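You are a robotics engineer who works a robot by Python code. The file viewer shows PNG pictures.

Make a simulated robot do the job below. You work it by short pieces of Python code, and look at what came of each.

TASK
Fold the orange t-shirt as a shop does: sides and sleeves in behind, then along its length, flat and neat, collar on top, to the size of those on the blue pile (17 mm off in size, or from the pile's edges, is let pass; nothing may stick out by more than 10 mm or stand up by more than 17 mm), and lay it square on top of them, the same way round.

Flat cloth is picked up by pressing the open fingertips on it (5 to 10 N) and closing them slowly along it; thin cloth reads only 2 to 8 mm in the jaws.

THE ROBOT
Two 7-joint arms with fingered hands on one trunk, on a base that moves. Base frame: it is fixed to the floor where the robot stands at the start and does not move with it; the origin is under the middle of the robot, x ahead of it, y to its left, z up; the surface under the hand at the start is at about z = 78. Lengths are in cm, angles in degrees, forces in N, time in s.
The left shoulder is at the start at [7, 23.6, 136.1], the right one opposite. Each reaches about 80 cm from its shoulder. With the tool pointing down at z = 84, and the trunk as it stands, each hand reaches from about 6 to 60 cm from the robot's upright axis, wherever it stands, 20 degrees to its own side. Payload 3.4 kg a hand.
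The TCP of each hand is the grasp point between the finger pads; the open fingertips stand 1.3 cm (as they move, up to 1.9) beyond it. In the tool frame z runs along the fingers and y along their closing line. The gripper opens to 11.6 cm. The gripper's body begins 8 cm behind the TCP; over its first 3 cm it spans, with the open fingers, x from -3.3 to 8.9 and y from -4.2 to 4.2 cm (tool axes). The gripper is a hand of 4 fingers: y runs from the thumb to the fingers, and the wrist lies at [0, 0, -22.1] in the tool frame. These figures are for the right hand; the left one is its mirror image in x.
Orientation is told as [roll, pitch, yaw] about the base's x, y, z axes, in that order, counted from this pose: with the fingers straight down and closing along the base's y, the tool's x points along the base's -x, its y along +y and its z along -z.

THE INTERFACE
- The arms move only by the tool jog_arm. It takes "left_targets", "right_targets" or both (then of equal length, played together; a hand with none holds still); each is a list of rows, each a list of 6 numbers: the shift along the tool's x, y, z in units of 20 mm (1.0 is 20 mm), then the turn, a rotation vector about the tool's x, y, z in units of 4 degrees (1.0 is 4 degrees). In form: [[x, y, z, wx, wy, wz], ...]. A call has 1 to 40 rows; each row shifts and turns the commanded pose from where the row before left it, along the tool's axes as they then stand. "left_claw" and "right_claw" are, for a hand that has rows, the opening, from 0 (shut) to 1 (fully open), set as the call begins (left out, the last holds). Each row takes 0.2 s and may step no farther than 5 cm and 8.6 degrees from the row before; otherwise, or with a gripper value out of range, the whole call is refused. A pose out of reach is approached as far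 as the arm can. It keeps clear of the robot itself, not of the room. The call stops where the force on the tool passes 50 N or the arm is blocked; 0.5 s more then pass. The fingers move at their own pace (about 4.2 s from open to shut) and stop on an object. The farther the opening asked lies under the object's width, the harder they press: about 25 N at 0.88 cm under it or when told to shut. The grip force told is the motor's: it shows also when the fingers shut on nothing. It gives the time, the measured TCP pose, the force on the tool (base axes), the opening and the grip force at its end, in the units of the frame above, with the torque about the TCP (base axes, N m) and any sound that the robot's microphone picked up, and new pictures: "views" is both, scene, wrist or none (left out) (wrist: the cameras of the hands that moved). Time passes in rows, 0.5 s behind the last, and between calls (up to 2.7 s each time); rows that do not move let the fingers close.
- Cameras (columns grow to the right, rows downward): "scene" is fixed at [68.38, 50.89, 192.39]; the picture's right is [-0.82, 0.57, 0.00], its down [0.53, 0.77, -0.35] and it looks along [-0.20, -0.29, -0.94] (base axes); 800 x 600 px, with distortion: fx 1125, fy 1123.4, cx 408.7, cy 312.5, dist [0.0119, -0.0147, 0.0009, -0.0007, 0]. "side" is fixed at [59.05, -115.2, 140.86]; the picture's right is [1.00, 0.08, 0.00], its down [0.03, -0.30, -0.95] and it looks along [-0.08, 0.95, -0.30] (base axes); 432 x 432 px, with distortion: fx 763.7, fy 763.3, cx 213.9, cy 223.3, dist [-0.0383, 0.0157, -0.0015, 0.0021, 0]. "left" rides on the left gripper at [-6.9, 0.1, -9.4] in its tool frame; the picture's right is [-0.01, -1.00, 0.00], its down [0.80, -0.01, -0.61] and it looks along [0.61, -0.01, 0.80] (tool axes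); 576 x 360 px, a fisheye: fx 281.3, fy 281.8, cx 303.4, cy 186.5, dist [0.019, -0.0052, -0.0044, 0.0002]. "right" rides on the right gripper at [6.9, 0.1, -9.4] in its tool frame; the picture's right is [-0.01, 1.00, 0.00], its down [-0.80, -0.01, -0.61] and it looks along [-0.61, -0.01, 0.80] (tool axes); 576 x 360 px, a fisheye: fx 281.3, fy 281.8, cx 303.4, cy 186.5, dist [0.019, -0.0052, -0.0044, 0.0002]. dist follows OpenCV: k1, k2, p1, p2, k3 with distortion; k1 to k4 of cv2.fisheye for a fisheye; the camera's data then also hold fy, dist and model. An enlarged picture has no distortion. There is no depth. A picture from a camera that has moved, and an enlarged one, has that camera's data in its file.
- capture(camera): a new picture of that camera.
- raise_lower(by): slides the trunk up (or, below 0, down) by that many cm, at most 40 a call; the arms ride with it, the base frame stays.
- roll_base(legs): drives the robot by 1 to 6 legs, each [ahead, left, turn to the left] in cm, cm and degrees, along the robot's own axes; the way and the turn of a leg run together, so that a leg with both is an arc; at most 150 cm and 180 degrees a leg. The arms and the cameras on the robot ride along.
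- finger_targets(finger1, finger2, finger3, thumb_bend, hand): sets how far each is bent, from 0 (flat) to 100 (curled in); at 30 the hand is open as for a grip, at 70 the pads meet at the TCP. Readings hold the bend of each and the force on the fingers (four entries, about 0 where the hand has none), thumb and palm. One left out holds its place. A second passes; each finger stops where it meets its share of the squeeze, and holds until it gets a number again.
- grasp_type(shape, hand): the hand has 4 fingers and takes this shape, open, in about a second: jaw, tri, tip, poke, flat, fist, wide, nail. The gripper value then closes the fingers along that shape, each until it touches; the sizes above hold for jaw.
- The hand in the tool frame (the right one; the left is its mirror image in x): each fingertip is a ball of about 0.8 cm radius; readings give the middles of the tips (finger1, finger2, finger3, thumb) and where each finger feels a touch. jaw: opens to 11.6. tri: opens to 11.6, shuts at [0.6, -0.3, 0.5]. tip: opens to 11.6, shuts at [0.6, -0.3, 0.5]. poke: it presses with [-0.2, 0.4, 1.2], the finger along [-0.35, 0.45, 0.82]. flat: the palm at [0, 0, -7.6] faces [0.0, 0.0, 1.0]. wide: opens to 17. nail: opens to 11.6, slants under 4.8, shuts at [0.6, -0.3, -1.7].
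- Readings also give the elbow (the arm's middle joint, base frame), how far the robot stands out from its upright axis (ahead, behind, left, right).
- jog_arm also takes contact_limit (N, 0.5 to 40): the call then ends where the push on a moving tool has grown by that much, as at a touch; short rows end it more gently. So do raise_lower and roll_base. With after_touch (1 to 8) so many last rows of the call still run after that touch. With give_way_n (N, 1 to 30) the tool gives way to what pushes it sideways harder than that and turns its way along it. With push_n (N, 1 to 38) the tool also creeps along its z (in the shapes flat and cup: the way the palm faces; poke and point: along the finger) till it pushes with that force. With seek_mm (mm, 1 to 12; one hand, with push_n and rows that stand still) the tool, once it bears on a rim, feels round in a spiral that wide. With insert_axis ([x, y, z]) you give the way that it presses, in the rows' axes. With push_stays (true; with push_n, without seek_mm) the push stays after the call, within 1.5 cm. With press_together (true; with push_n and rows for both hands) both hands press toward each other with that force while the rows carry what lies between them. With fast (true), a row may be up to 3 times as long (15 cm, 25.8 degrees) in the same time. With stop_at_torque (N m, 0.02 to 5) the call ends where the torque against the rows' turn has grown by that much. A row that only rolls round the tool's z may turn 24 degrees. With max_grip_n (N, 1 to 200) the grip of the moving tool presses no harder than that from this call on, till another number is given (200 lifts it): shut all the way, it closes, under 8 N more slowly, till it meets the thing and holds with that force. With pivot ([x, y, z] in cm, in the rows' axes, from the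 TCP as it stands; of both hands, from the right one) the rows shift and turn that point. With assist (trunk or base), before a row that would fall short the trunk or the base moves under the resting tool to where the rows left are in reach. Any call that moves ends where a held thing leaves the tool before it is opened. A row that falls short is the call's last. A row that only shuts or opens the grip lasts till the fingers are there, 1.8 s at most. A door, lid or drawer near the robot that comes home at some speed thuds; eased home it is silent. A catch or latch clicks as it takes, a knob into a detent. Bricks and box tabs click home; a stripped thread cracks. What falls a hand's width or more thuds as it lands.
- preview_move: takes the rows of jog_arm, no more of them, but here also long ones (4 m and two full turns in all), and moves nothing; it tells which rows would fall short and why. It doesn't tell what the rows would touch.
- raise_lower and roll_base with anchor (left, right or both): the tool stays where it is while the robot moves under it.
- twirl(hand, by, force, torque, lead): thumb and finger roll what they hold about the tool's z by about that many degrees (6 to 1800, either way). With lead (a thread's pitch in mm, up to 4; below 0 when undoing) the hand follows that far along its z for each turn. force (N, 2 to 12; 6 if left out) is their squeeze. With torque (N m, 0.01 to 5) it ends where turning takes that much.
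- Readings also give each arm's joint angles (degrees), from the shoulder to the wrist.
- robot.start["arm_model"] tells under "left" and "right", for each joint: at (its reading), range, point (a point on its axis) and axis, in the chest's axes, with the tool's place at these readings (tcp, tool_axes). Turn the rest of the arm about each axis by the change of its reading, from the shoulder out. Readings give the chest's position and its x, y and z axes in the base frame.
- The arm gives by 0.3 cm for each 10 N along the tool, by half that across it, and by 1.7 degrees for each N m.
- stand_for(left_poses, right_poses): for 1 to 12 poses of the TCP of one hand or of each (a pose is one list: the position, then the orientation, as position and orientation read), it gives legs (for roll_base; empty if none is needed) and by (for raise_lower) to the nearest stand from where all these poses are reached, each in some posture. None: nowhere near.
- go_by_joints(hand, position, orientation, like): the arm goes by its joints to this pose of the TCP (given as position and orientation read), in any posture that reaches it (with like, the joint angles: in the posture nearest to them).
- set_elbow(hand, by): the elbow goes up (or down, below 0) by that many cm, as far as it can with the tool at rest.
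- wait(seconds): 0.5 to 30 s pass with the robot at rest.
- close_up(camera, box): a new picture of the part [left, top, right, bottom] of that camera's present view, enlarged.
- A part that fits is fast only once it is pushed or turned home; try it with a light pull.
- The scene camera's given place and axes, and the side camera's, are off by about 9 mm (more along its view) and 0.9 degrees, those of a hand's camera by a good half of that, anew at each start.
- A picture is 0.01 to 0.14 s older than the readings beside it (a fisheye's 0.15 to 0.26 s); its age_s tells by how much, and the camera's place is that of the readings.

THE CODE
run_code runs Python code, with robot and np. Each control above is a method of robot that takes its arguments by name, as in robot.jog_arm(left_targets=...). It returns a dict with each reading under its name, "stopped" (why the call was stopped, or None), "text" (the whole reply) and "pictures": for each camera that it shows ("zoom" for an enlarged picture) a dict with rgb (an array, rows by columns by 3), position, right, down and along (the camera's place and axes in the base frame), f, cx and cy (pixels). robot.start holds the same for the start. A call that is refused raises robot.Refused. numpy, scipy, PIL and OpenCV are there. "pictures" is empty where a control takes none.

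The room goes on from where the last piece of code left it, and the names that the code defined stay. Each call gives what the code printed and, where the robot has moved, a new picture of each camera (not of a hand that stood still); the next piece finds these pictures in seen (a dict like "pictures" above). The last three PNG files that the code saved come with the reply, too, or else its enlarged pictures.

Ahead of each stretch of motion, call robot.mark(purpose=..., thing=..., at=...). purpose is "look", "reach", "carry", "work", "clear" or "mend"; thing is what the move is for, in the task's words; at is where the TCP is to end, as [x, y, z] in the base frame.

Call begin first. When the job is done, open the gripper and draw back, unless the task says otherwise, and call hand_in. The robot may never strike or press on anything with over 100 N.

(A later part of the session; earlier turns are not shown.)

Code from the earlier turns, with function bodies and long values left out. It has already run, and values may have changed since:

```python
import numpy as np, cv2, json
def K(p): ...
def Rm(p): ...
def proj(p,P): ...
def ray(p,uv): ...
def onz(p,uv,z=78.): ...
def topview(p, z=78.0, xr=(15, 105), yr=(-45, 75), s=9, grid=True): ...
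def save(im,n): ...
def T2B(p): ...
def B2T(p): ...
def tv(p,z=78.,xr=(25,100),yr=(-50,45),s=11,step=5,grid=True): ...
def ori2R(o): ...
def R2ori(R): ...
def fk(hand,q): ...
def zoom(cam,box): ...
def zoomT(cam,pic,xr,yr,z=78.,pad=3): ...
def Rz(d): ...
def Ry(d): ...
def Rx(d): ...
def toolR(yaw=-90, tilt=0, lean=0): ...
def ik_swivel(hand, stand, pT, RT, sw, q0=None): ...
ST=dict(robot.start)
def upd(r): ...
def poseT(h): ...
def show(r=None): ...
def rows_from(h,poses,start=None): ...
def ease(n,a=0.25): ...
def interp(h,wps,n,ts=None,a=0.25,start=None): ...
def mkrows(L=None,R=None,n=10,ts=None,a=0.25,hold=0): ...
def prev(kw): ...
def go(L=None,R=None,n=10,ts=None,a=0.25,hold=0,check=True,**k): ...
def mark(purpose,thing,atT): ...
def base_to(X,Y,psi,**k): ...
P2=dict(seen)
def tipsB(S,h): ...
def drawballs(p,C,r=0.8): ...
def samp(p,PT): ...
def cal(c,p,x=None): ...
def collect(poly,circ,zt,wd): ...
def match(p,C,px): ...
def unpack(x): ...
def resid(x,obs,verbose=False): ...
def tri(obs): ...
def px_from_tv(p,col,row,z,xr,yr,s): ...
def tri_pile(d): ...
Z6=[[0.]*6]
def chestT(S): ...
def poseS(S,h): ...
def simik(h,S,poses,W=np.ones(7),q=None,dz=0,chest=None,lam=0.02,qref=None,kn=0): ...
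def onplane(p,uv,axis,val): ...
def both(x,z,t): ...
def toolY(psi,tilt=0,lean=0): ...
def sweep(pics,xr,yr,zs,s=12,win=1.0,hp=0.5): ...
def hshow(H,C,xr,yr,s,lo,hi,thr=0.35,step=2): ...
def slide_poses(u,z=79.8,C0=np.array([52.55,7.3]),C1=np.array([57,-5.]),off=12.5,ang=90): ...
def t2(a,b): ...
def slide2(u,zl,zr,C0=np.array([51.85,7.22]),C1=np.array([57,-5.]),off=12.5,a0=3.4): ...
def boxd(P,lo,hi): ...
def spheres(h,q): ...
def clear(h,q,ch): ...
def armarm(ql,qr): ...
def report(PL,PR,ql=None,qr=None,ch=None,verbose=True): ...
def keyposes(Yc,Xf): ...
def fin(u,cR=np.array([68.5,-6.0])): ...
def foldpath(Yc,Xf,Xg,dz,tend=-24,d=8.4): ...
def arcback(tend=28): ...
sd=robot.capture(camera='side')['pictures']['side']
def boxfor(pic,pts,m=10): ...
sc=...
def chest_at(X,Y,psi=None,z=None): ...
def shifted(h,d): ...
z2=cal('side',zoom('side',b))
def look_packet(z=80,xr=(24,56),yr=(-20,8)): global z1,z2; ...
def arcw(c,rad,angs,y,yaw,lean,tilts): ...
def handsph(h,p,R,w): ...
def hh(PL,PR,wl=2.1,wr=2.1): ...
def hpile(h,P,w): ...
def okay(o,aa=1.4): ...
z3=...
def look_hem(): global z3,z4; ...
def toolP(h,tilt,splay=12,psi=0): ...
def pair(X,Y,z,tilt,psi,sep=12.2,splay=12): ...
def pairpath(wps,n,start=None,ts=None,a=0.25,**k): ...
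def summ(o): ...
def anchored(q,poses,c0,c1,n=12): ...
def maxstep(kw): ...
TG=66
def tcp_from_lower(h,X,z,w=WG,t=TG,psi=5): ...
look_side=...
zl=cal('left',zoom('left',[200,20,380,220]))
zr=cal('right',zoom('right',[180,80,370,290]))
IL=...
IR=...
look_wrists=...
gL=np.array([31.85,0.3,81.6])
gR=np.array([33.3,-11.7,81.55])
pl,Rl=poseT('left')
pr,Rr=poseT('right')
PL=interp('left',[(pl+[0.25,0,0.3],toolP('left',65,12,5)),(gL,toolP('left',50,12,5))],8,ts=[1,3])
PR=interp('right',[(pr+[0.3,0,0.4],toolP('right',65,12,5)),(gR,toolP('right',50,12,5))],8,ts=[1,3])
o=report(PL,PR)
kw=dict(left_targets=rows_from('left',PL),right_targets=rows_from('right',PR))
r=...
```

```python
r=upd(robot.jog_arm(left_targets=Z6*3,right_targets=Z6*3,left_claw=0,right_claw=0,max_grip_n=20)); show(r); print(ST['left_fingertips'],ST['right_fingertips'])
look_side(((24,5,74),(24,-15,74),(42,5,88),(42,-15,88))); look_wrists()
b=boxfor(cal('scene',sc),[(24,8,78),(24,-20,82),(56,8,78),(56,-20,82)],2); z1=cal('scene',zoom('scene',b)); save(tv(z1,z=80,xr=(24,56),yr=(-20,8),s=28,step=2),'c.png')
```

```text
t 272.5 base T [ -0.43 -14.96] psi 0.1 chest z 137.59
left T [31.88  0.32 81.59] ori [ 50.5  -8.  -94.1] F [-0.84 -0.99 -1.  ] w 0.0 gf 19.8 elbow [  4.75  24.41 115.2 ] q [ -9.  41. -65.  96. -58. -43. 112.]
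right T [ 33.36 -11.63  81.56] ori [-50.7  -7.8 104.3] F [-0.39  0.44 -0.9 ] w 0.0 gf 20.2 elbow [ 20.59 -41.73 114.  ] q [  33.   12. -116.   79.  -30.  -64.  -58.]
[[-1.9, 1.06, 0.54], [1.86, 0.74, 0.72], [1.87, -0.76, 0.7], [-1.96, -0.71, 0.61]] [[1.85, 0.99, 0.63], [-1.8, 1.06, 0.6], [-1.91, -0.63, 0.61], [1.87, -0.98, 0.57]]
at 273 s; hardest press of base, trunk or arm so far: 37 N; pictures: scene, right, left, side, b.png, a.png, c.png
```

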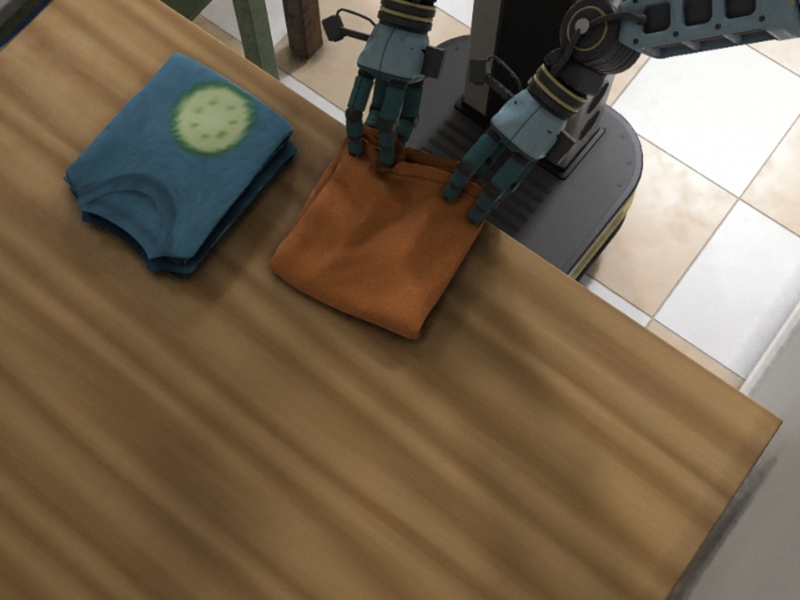

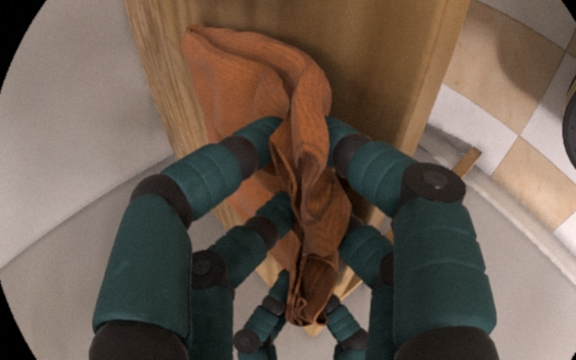

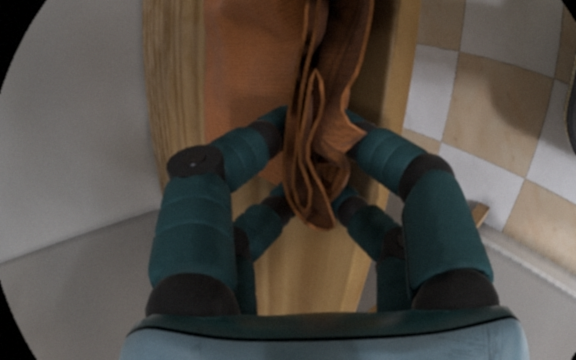

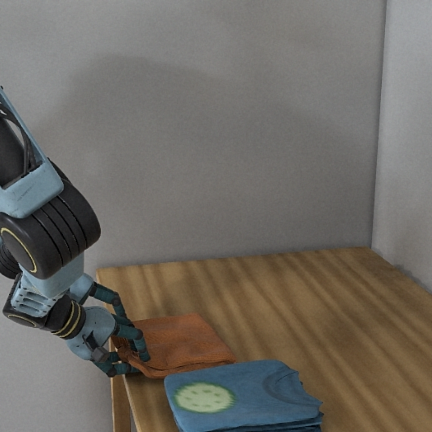

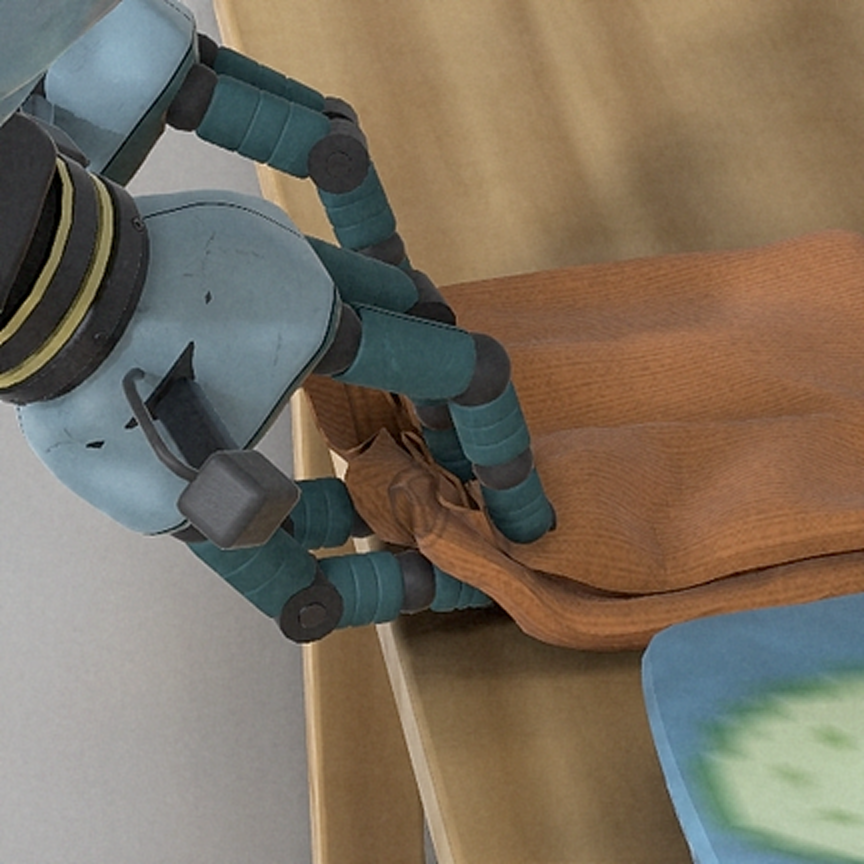

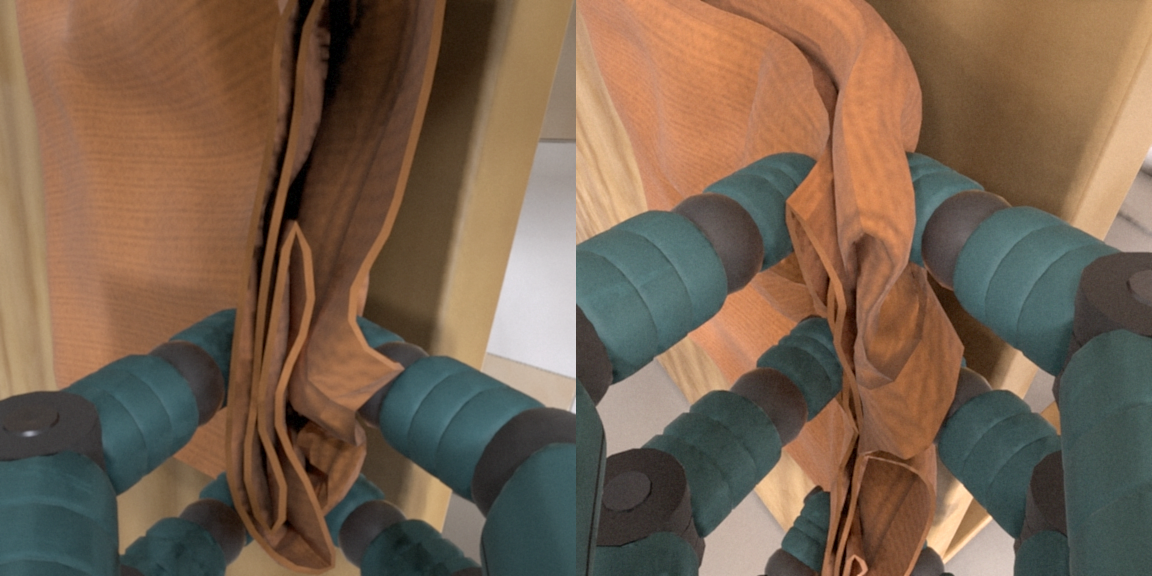

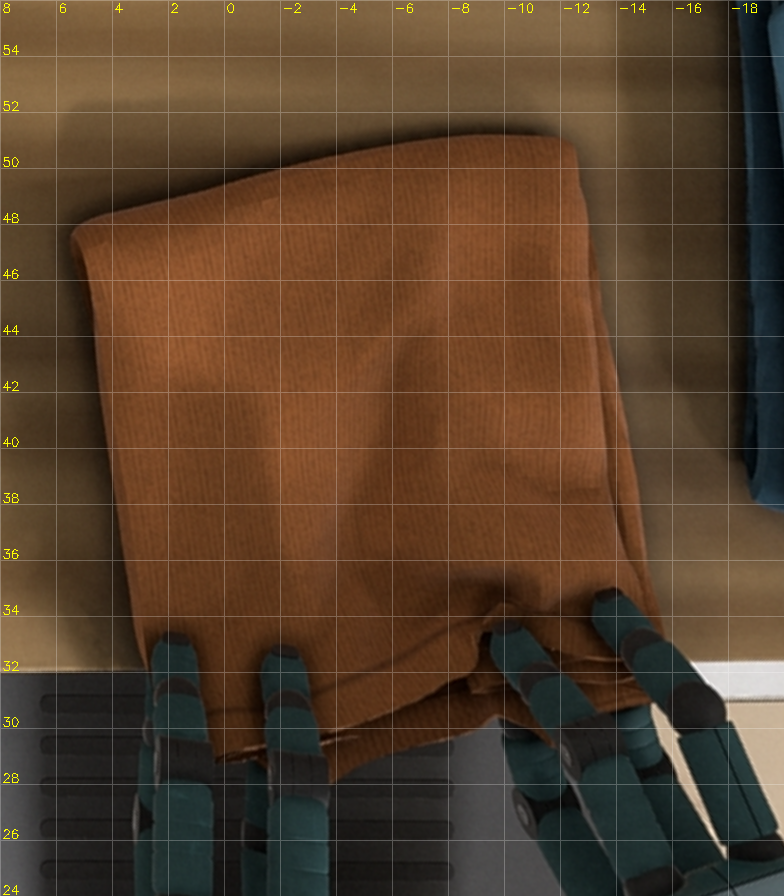

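```python
pl,Rl=poseT('left'); pr,Rr=poseT('right')
c0=(pl+pr)/2; psi0=np.degrees(np.arctan2(-(pl-pr)[0],(pl-pr)[1])); G0=Rz(psi0)@Ry(-50); print(c0,psi0)
REL={'left':(G0.T@(pl-c0),G0.T@Rl),'right':(G0.T@(pr-c0),G0.T@Rr)}
def rig(X,Y,z,t,psi,roll=0):
    G=Rz(psi)@Rx(roll)@Ry(-t); c=np.array([X,Y,z],float)
    return tuple((c+G@REL[h][0],G@REL[h][1]) for h in('left','right'))
def rigpath(wps,n,ts=None,a=0.25,start=None):
    W=[rig(*w) for w in wps]
    if ts is None:
        P=[(start[0][0] if start else poseT('left')[0])]+[w[0][0] for w in W]; ts=np.cumsum(np.linalg.norm(np.diff(P,axis=0),axis=1)+0.3)
    return interp('left',[w[0] for w in W],n,ts,a,start=start[0] if start else None),interp('right',[w[1] for w in W],n,ts,a,start=start[1] if start else None)
PL,PR=rigpath([(33.2,-5.6,87,40,7),(35.2,-5.3,93.5,26,7),(37.6,-5.3,99.6,12,6.5),(38,-9,102.6,7,5.5),(37.6,-19,103,4,4),(37,-28.6,102.3,2,2.5)],36,ts=[1,2.1,3.2,4.1,5.4,6.7],a=0.2)
o=report(PL,PR); kw=dict(left_targets=rows_from('left',PL),right_targets=rows_from('right',PR)); print(maxstep(kw),hh(PL,PR,0,0))
if okay(o) and prev(kw):
    mark('carry','orange t-shirt',rig(37,-28.6,102.3,2,2.5)[0][0])
    r=upd(robot.jog_arm(**kw)); show(r)
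    look_side(((26,-17,78),(26,-40,78),(62,-17,110),(62,-40,110)))
```

```text
[32.62 -5.66 81.58] 7.078461678236565
left end [ 42.  10. -67. 100.  45. -92.  75.] elbow [ 25.65  10.71 117.88] err 0.0 lim j4 15 {'torso': 6.2, 'col': 15.9, 'wall': 4.3, 'table': 9.4, 'pile': 17.7}
right end [  62.   66.  -86.  122.   73.  -68. -124.] elbow [ 18.85 -62.46 131.18] err 0.0 lim j4 22 {'torso': 6.6, 'col': 16.4, 'wall': 49.9, 'table': 7.8, 'pile': 8.0}
arm-arm 2.2
[(2.0, 3.0), (2.0, 3.0)] 2.2
preview: every row is in reach
t 281.0 base T [ -0.43 -14.96] psi 0.1 chest z 137.61
left T [ 36.69 -22.63 102.25] ori [  2.3 -13.6 -88.8] F [-0.09 -0.29 -0.7 ] w 0.0 gf 19.8 elbow [ 25.6   10.83 117.6 ] q [ 41.  10. -68. 102.  44. -92.  76.]
right T [ 37.14 -34.73 102.27] ori [ -2.3 -10.4  91.8] F [-0.8   0.46 -0.2 ] w 0.0 gf 20.3 elbow [ 18.64 -62.63 131.3 ] q [  61.   66.  -85.  124.   72.  -68. -124.]
at 281 s; hardest press of base, trunk or arm so far: 37 N; pictures: scene, right, left, side, b.png
```

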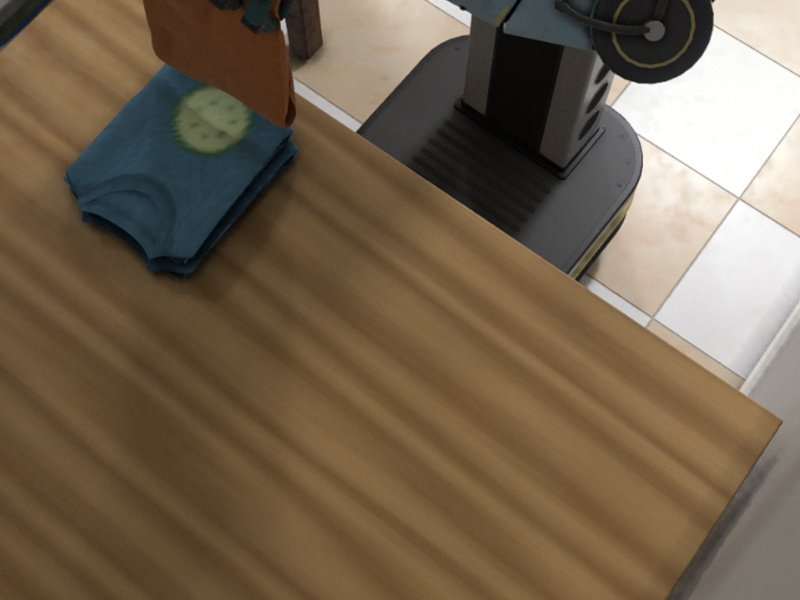

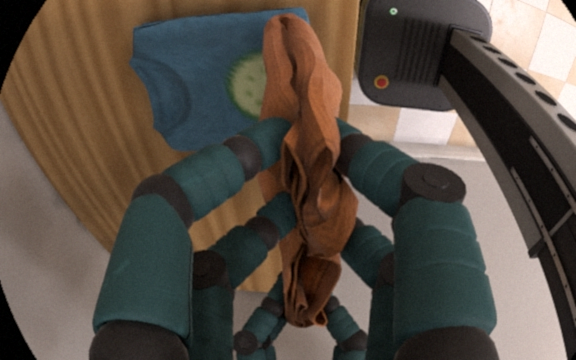

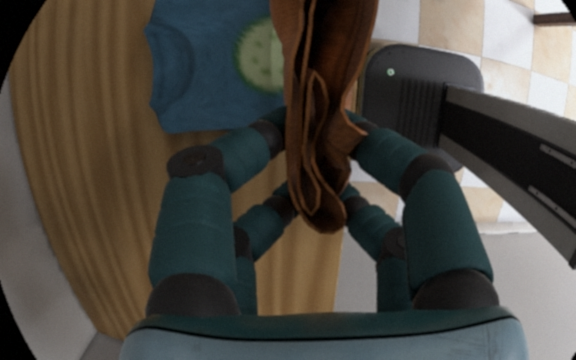

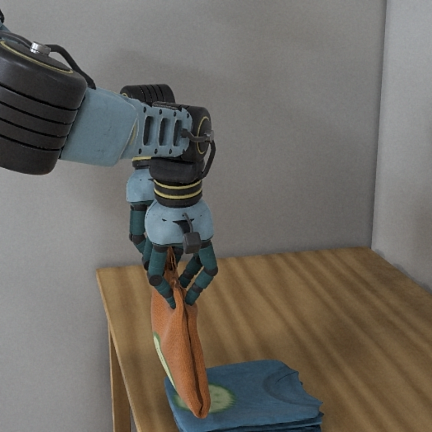

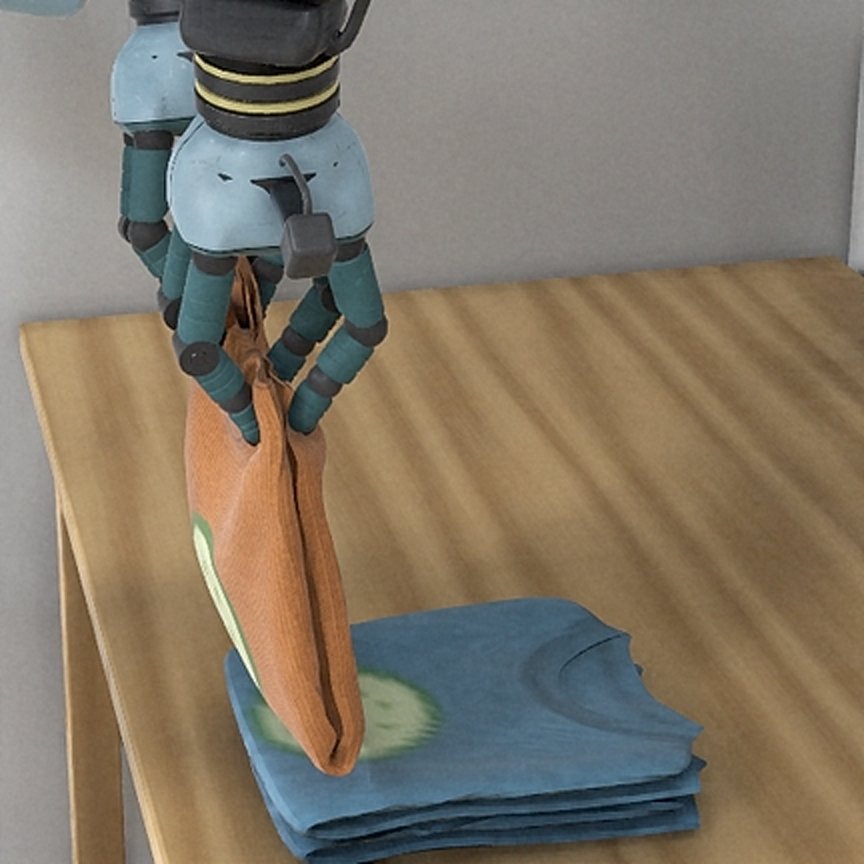

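```python
zs_=cal('scene',zoom('scene',[120,0,330,160])); zr=cal('right',zoom('right',[200,0,360,130]))
save(np.uint8(np.clip((zs_['rgb']/255.)**0.75*300,0,255)),'a.png'); save(zr['rgb'],'c.png')
wr=cal('right',seen['right']); cs=cal('scene',seen['scene'])
print('fold R',tri([(z3,(338/2,771/2)),(wr,(282,14)),(cs,(157,52))]))
print('fold L on X=38.5..39.5',[onplane(cs,(290,127),0,x)[0] for x in(37.5,38.5,39.5)])
save(np.uint8(np.clip((tv(cal('scene',P2['scene']),z=81.4,xr=(32,62),yr=(-42,-14),s=28,step=2)/255.)**0.8*290,0,255)),'b.png')
```

```text
fold R (array([ 39.69, -37.31,  84.19]), [0.01, 0.18, 0.19])
fold L on X=38.5..39.5 [array([ 37.5 , -20.19,  82.82]), array([ 38.5 , -19.07,  85.35]), array([ 39.5 , -17.95,  87.88])]
at 281 s; hardest press of base, trunk or arm so far: 37 N; pictures: a.png, c.png, b.png
```

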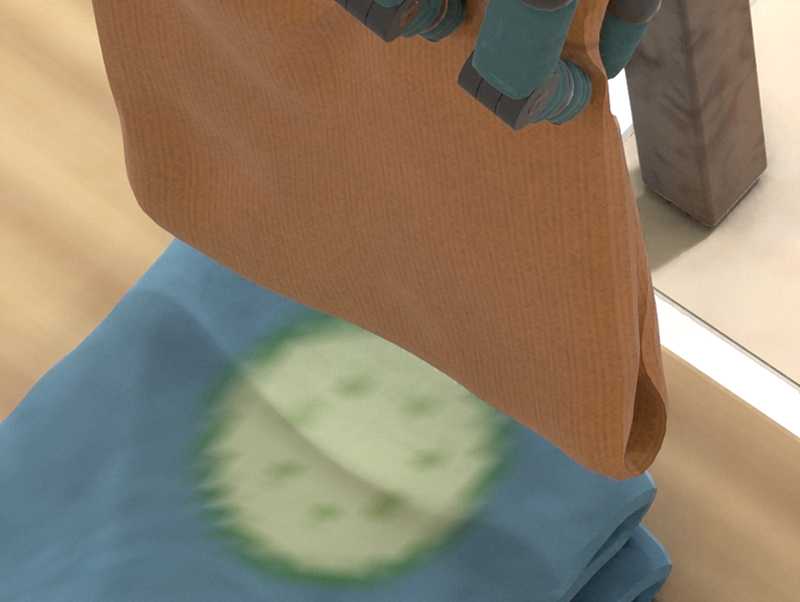

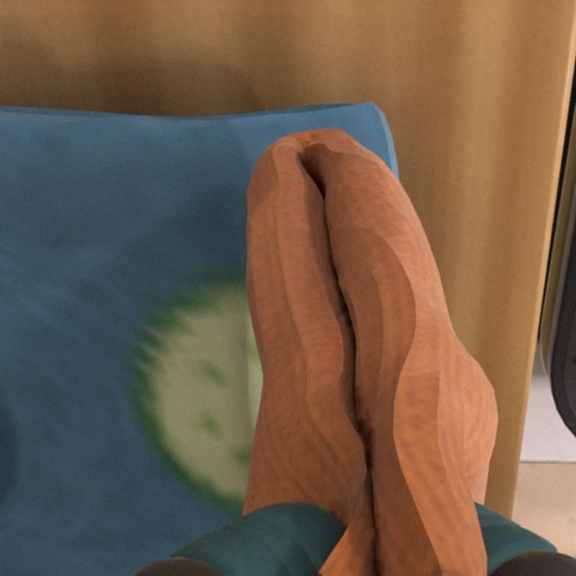

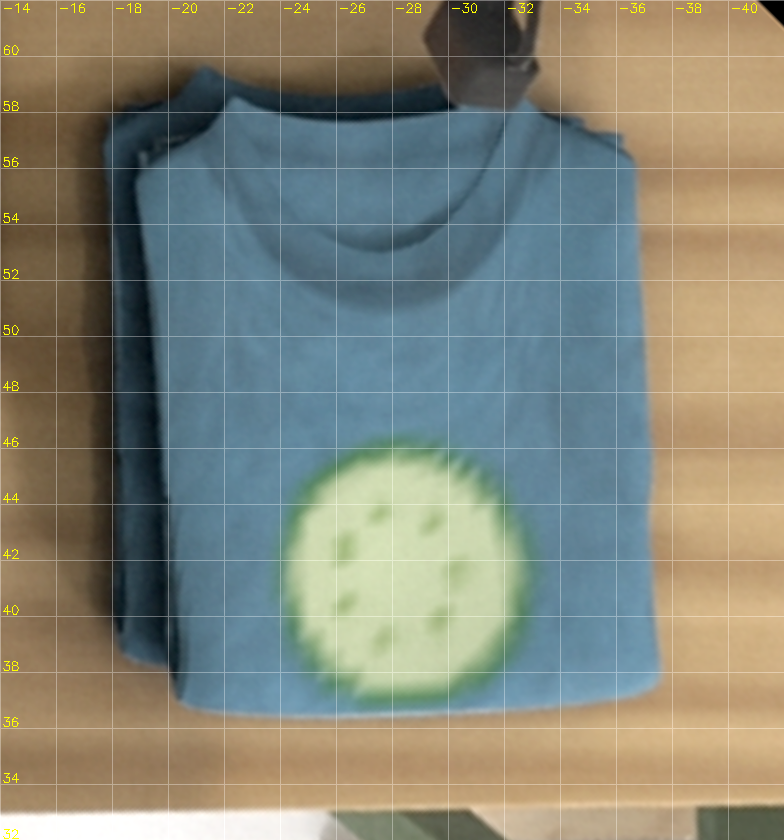

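```python
WA=[(33.6,-29.1,101.2,1,2.2),(33.0,-29.2,99.3,0,2.0),(37,-29.0,99.0,-4,2.4),(41.3,-28.7,97.7,-8,2.8),(44.2,-28.45,95.9,-11,3.2)]
PL,PR=rigpath(WA,22,ts=[1,1.9,3.2,4.4,5.4],a=0.15)
o=report(PL,PR); kw=dict(left_targets=rows_from('left',PL),right_targets=rows_from('right',PR)); print(maxstep(kw))
WB=[(47,-28.2,93.6,-16,3.6),(50.2,-27.9,90.3,-25,4),(53,-27.7,86.5,-35,4.4),(54.3,-27.6,84.3,-42,4.5)]
for c in[(24,-19,-3),(25.5,-19,-3),(26.5,-18.5,-4)]:
    q,w=anchored((o['left']['q'],o['right']['q']),(PL[-1],PR[-1]),(-0.43,-14.96,0.1),c)
    QL,QR=rigpath(WB+[(57.5,-27.35,84.4,-38,4.5),(60,-27.2,84.5,-30,4.5),(60.5,-27.2,88,-15,4.5)],36,start=(PL[-1],PR[-1]))
    o2=report(QL,QR,*q,ch=chest_at(*c),verbose=False)
    print('  ',c,w); print('     ',summ(o2),'min j4',[round(min(k[0][3] for k in o2[h]['o'])) for h in('left','right')])
```

```text
left end [ 46.  -0. -62.  62.  57. -84.  54.] elbow [ 27.55   5.62 119.82] err 0.0 lim j2 23 {'torso': 4.6, 'col': 16.9, 'wall': 24.1, 'table': 24.2, 'pile': 20.5}
right end [  61.   44.  -86.   84.   86.  -75. -142.] elbow [ 25.88 -55.77 127.23] err 0.0 lim j4 16 {'torso': 11.6, 'col': 21.0, 'wall': 72.6, 'table': 24.2, 'pile': 20.6}
arm-arm 2.2
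[(1.2, 1.0), (1.2, 1.0)]
   (24, -19, -3) {'ltorso': 5.1, 'lcol': 16.6, 'lwall': 22.1, 'llim': 22, 'rtorso': 9.9, 'rcol': 20.8, 'rwall': 72.6, 'rlim': 11, 'aa': 2.2}
      ({'l': {'err': 0.0, 'torso': 5.0, 'col': 15.9, 'wall': 22.1, 'pile': 6.5, 'lim': 'j4 22'}, 'r': {'err': 0.0, 'torso': 7.2, 'col': 18.4, 'wall': 71.0, 'pile': 7.0, 'lim': 'j4 11'}}, np.float64(2.2)) min j4 [45, 46]
   (25.5, -19, -3) {'ltorso': 5.1, 'lcol': 16.5, 'lwall': 22.0, 'llim': 20, 'rtorso': 8.6, 'rcol': 20.7, 'rwall': 72.6, 'rlim': 8, 'aa': 2.2}
      ({'l': {'err': 0.0, 'torso': 5.2, 'col': 15.9, 'wall': 21.9, 'pile': 6.5, 'lim': 'j4 21'}, 'r': {'err': 0.0, 'torso': 7.8, 'col': 18.7, 'wall': 71.0, 'pile': 7.0, 'lim': 'j4 8'}}, np.float64(2.2)) min j4 [51, 53]
   (26.5, -18.5, -4) {'ltorso': 4.6, 'lcol': 16.4, 'lwall': 21.8, 'llim': 20, 'rtorso': 8.1, 'rcol': 20.7, 'rwall': 72.6, 'rlim': 7, 'aa': 2.2}
      ({'l': {'err': 0.0, 'torso': 4.6, 'col': 15.9, 'wall': 21.8, 'pile': 6.5, 'lim': 'j4 20'}, 'r': {'err': 0.0, 'torso': 7.9, 'col': 18.7, 'wall': 71.0, 'pile': 7.0, 'lim': 'j4 7'}}, np.float64(2.2)) min j4 [56, 55]
at 281 s; hardest press of base, trunk or arm so far: 37 N; pictures: none, as the robot has not moved
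```

```python
if okay(o) and prev(kw):
    mark('carry','orange t-shirt',rig(54.3,-27.6,84.3,-42,4.5)[0][0])
    r=upd(robot.jog_arm(**kw)); show(r)
    look_side(((30,-17,77),(30,-40,77),(62,-17,102),(62,-40,102)))
    zr=cal('right',zoom('right',[220,0,420,150])); save(zr['rgb'],'c.png')
```

```text
preview: every row is in reach
t 285.9 base T [ -0.43 -14.96] psi 0.1 chest z 137.59
left T [ 43.85 -22.44  95.84] ori [-11.6 -13.5 -85.5] F [-1.21  0.81 -1.1 ] w 0.0 gf 19.7 elbow [ 27.35   5.76 119.5 ] q [ 46.  -0. -61.  63.  56. -85.  54.]
right T [ 44.64 -34.42  95.9 ] ori [ 10.9 -10.4  89.5] F [-0.79  0.15 -0.9 ] w 0.0 gf 19.9 elbow [ 25.73 -55.87 127.6 ] q [  62.   45.  -86.   86.   86.  -74. -142.]
at 286 s; hardest press of base, trunk or arm so far: 37 N; pictures: scene, right, left, side, b.png, c.png
```

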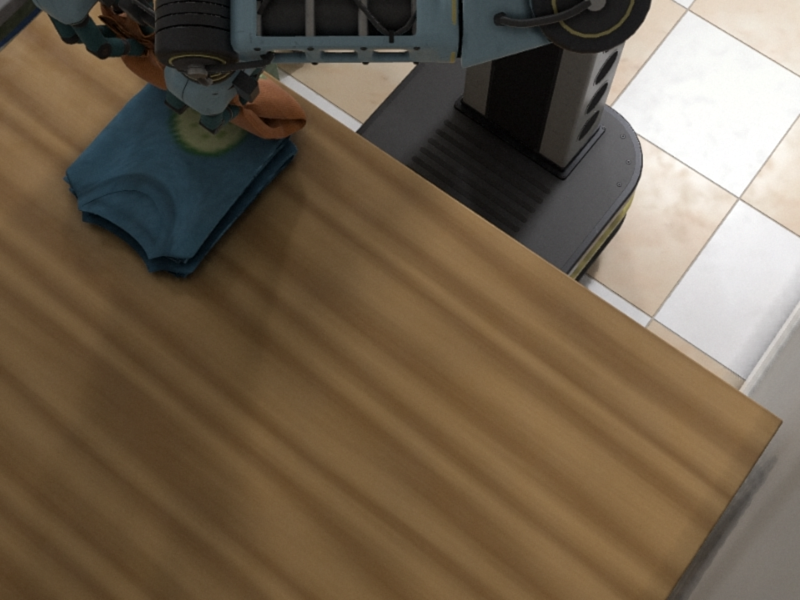

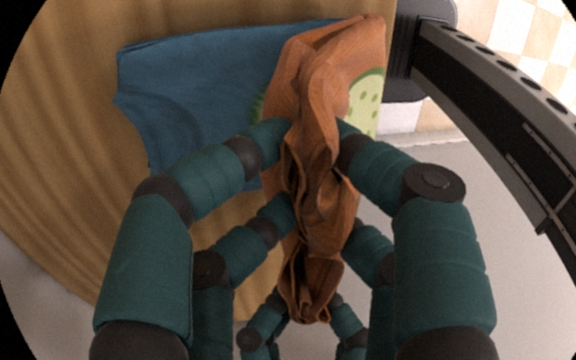

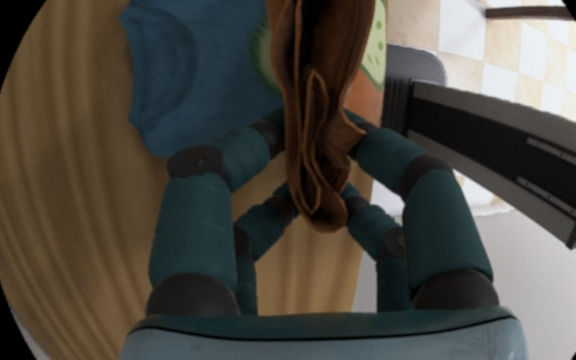

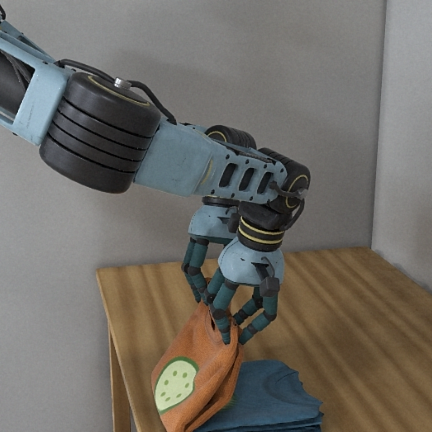

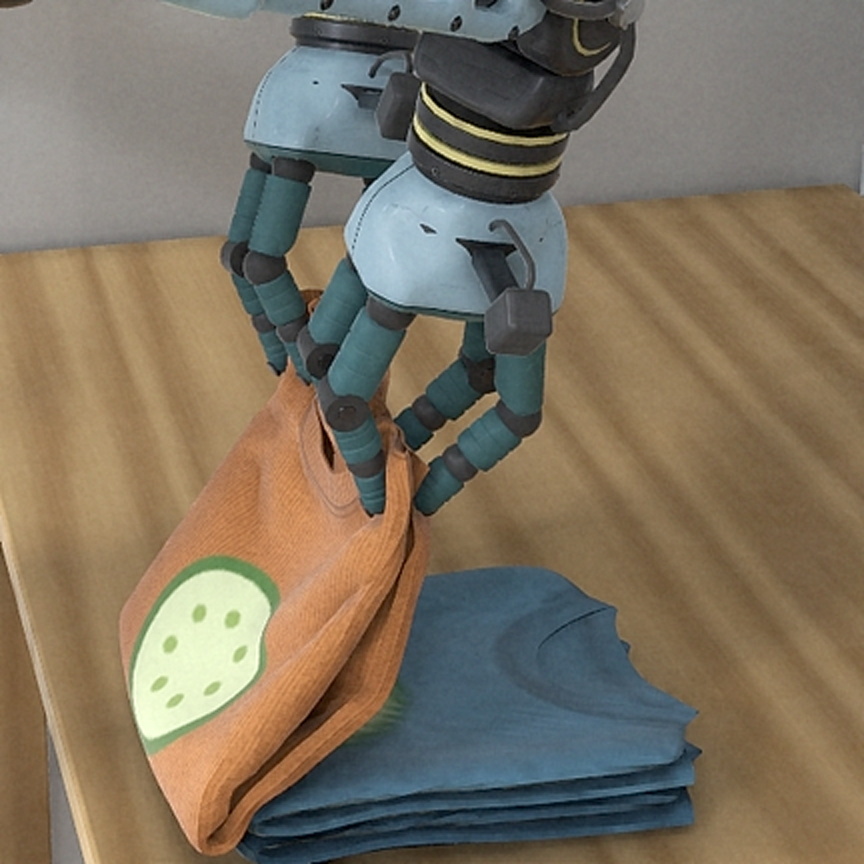

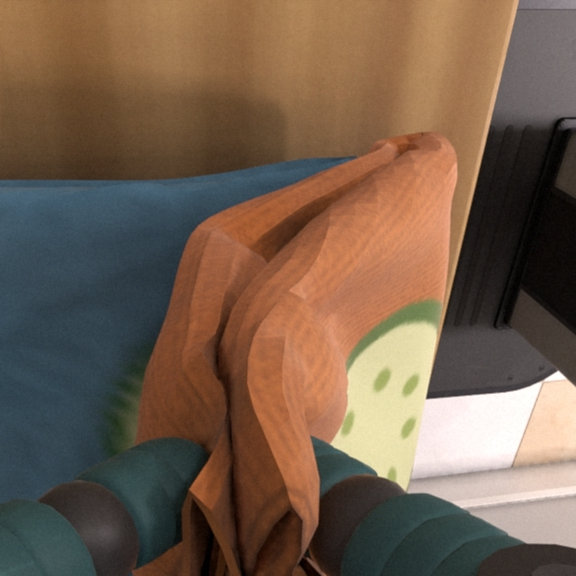

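```python
r=base_to(24,-19,-3,anchor='both')
PL,PR=rigpath(WB,16,ts=[1,2.2,3.4,4.2],a=0.2)
o=report(PL,PR); kw=dict(left_targets=rows_from('left',PL),right_targets=rows_from('right',PR)); print(maxstep(kw),hpile('left',PL,0),hpile('right',PR,0))
look_side(((30,-17,77),(30,-40,77),(62,-17,102),(62,-40,102)))
```

```text
t 291.5 base T [ 24.15 -19.22] psi -3.6 chest z 137.62
left T [ 43.92 -22.46  95.88] ori [-11.9 -13.6 -85.5] F [-0.61  0.4  -1.4 ] w 0.0 gf 20.3 elbow [ 42.85  12.88 113.7 ] q [ 20.  26. -74. 122.  39. -88.  87.]
right T [ 44.61 -34.44  95.92] ori [ 11.3 -10.5  89.5] F [-0.76 -0.07 -1.1 ] w 0.0 gf 19.8 elbow [ 40.51 -66.15 127.  ] q [  50.   60.  -98.  134.   59.  -68. -107.]
left end [ 32.   5. -62.  49.  74. -85.  43.] elbow [ 48.1    2.57 115.05] err 0.0 lim j4 23 {'torso': 5.2, 'col': 15.9, 'wall': 22.1, 'table': 10.0, 'pile': 6.5}
right end [  48.   17.  -93.   50.   97.  -85. -151.] elbow [ 49.42 -49.58 119.39] err 0.0 lim j4 11 {'torso': 7.5, 'col': 18.5, 'wall': 71.2, 'table': 10.2, 'pile': 6.9}
arm-arm 2.2
[(1.3, 2.9), (1.3, 2.9)] 0.6 0.8
at 292 s; hardest press of base, trunk or arm so far: 37 N; pictures: scene, side, b.png
```

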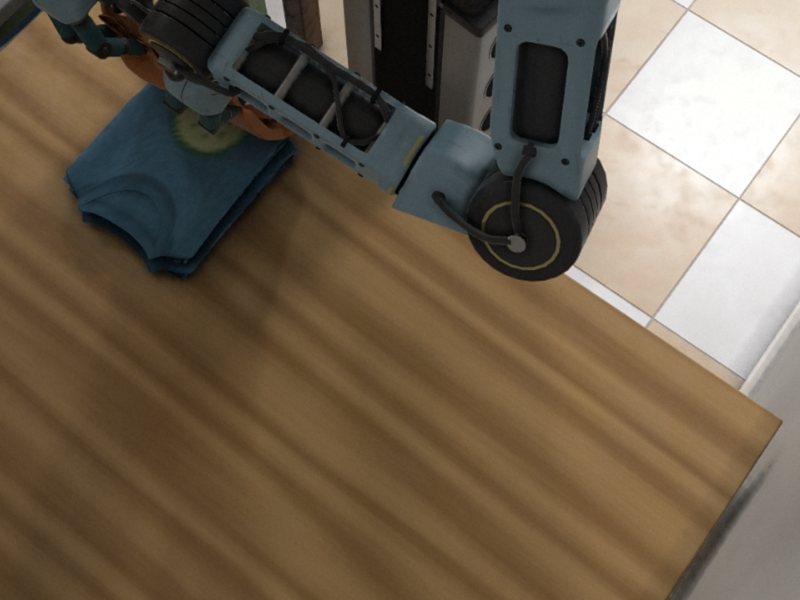

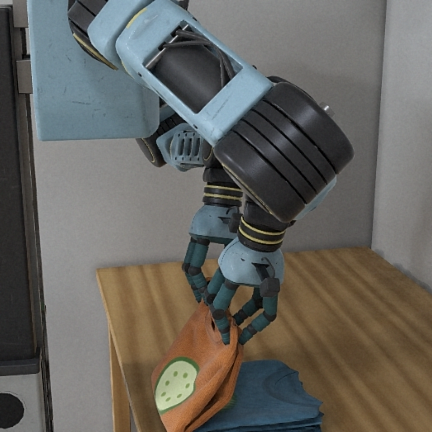

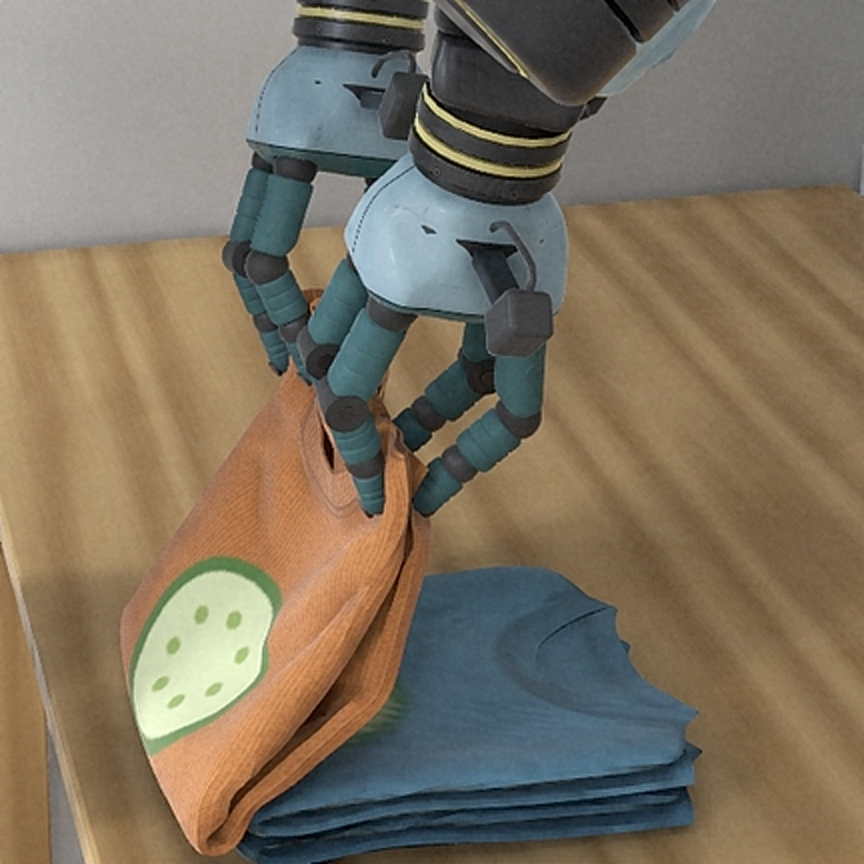

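```python
WB=[(47,-28.2,93.7,-16,3.6),(50.2,-27.95,90.3,-26,4),(52.4,-27.75,87.0,-36,4.4),(53.2,-27.7,84.8,-42,4.5)]
PL,PR=rigpath(WB,17,ts=[1,2.2,3.3,4.1],a=0.2)
o=report(PL,PR); kw=dict(left_targets=rows_from('left',PL),right_targets=rows_from('right',PR))
def look_pile(z=83.0):
    global z1,z2
    b=boxfor(cal('scene',sc),[(33,-16,78),(33,-40,84),(62,-16,78),(62,-40,84)],2); z1=cal('scene',zoom('scene',b))
    b=boxfor(cal('side',sd),[(33,-17,77),(33,-39,77),(63,-17,88),(63,-39,88)],2); z2=cal('side',zoom('side',b))
    save(np.uint8(np.clip((tv(z1,z=z,xr=(32,62),yr=(-42,-14),s=28,step=2)/255.)**0.8*290,0,255)),'a.png')
    save(cv2.resize(np.uint8(np.clip((z2['rgb']/255.)**0.85*290,0,255)),None,fx=2,fy=2,interpolation=cv2.INTER_CUBIC),'b.png')
if okay(o) and prev(kw):
    r=upd(robot.jog_arm(**kw)); show(r); look_pile()
```

```text
left end [ 30.   7. -62.  55.  74. -86.  46.] elbow [ 47.45   3.7  114.58] err 0.0 lim j4 23 {'torso': 5.5, 'col': 15.9, 'wall': 22.1, 'table': 10.5, 'pile': 6.8}
right end [  48.   20.  -93.   56.   96.  -84. -148.] elbow [ 49.04 -51.13 119.58] err 0.0 lim j4 11 {'torso': 8.1, 'col': 18.7, 'wall': 71.3, 'table': 10.7, 'pile': 7.2}
arm-arm 2.2
preview: every row is in reach
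t 297.1 base T [ 24.14 -19.22] psi -3.6 chest z 137.62
left T [ 52.75 -21.75  84.77] ori [-43.  -10.7 -77. ] F [-1.35  2.01 -0.5 ] w 0.0 gf 19.6 elbow [ 47.26   4.02 114.3 ] q [ 29.   7. -62.  56.  73. -86.  47.]
right T [ 53.72 -33.75  84.78] ori [42.2 -6.9 86.2] F [-0.91 -0.55  0.2 ] w 0.0 gf 19.6 elbow [ 48.76 -51.46 119.5 ] q [  47.   21.  -92.   58.   95.  -84. -148.]
at 297 s; hardest press of base, trunk or arm so far: 37 N; pictures: scene, right, left, side, a.png, b.png
```

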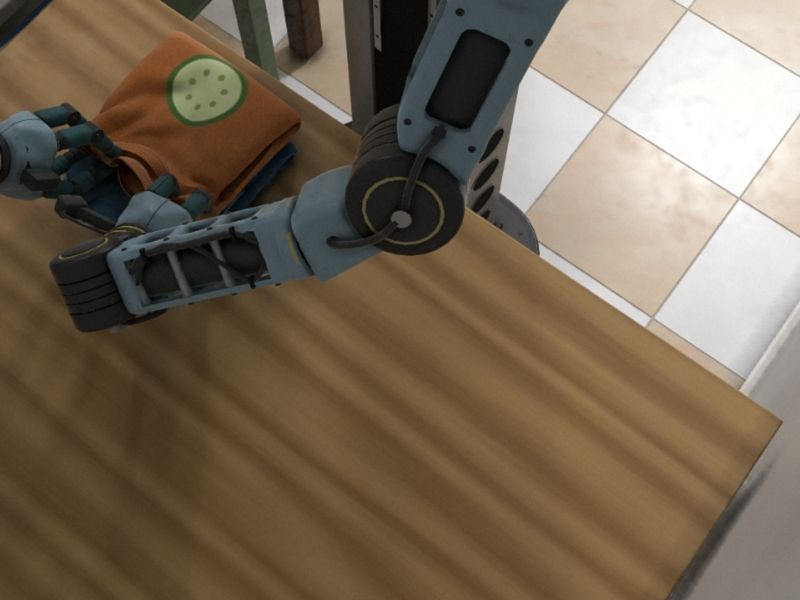

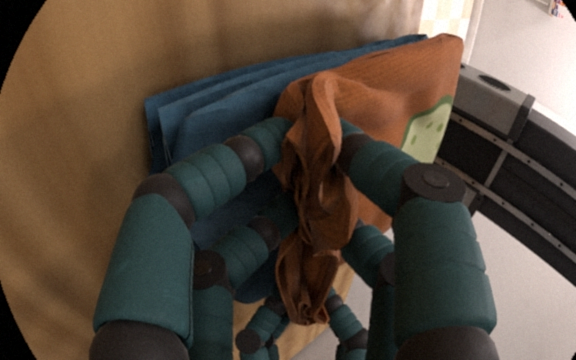

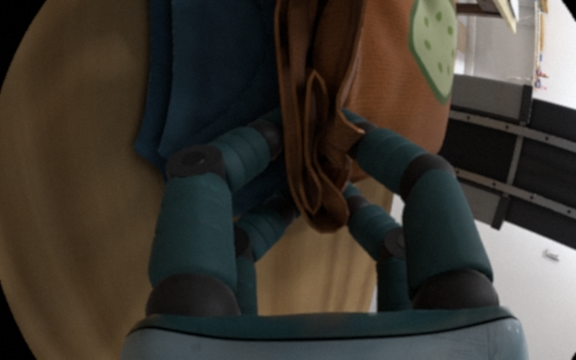

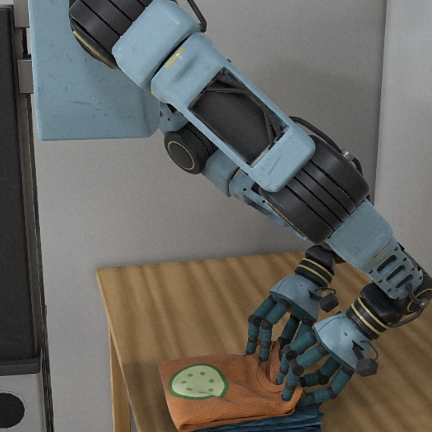

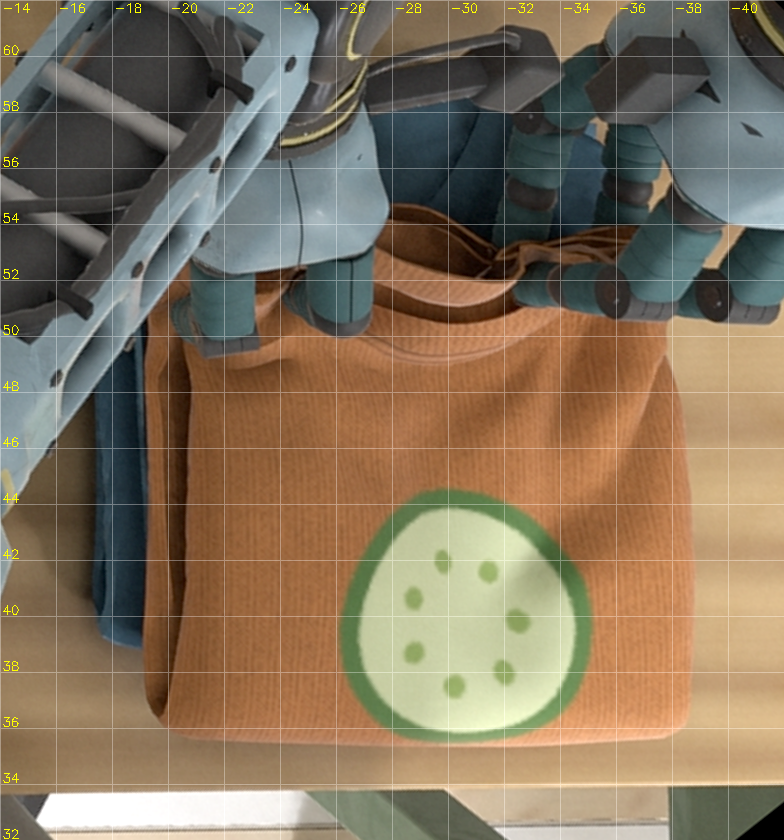

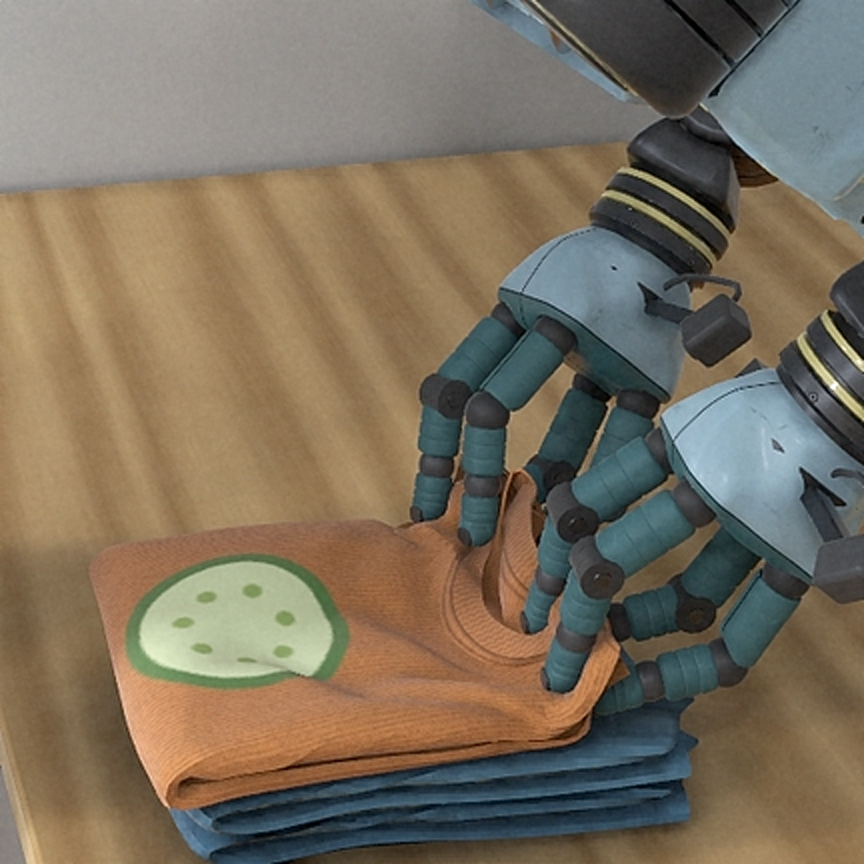

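```python
wr=cal('right',seen['right']); wl=cal('left',seen['left']); cs=cal('scene',seen['scene'])
print('R fold corner',tri([(cs,(179,31)),(z2,(170/2,795/2)),(wr,(461,38))]))
print('L fold corner',tri([(cs,(301,122)),(z2,(92/2,568/2)),(wl,(443,150))]))
def T2px(p,P): return proj(p,T2B(np.array(P,float)))
# print dots: rows of top view -> rays
dots_tv=[(443,562),(488,571),(518,621),(503,672),(454,686),(413,653),(413,598)]
dots_sd=[(252,591),(285,619),(283,651),(247,660),(202,649),(182,623),(206,598)]
import itertools
P=[[62-v/28,-14-u/28,83.] for u,v in dots_tv]; uv=T2px(z1,P)
for sh in range(7):
    res=[tri([(z1,tuple(uv[i])),(z2,tuple(np.array(dots_sd[(i+sh)%7])/2))]) for i in range(7)]
    e=np.mean([x[1][0] for x in res])
    if e<0.25: print(sh,e,[np.round(x[0],2) for x in res])
save(np.uint8(np.clip((z1['rgb']/255.)**0.8*290,0,255)),'c.png')
```

```text
R fold corner (array([ 36.23, -37.86,  83.49]), [0.28, 0.46, 0.26])
L fold corner (array([ 36.21, -20.12,  83.75]), [0.85, 0.49, 1.02])
1 0.1542857142857143 [array([ 42.72, -28.9 ,  84.79]), array([ 42.26, -30.7 ,  84.4 ]), array([ 40.62, -31.58,  84.7 ]), array([ 38.95, -30.88,  85.01]), array([ 38.52, -29.06,  85.2 ]), array([ 39.76, -27.54,  85.37]), array([ 41.68, -27.51,  85.43])]
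at 297 s; hardest press of base, trunk or arm so far: 37 N; pictures: c.png
```

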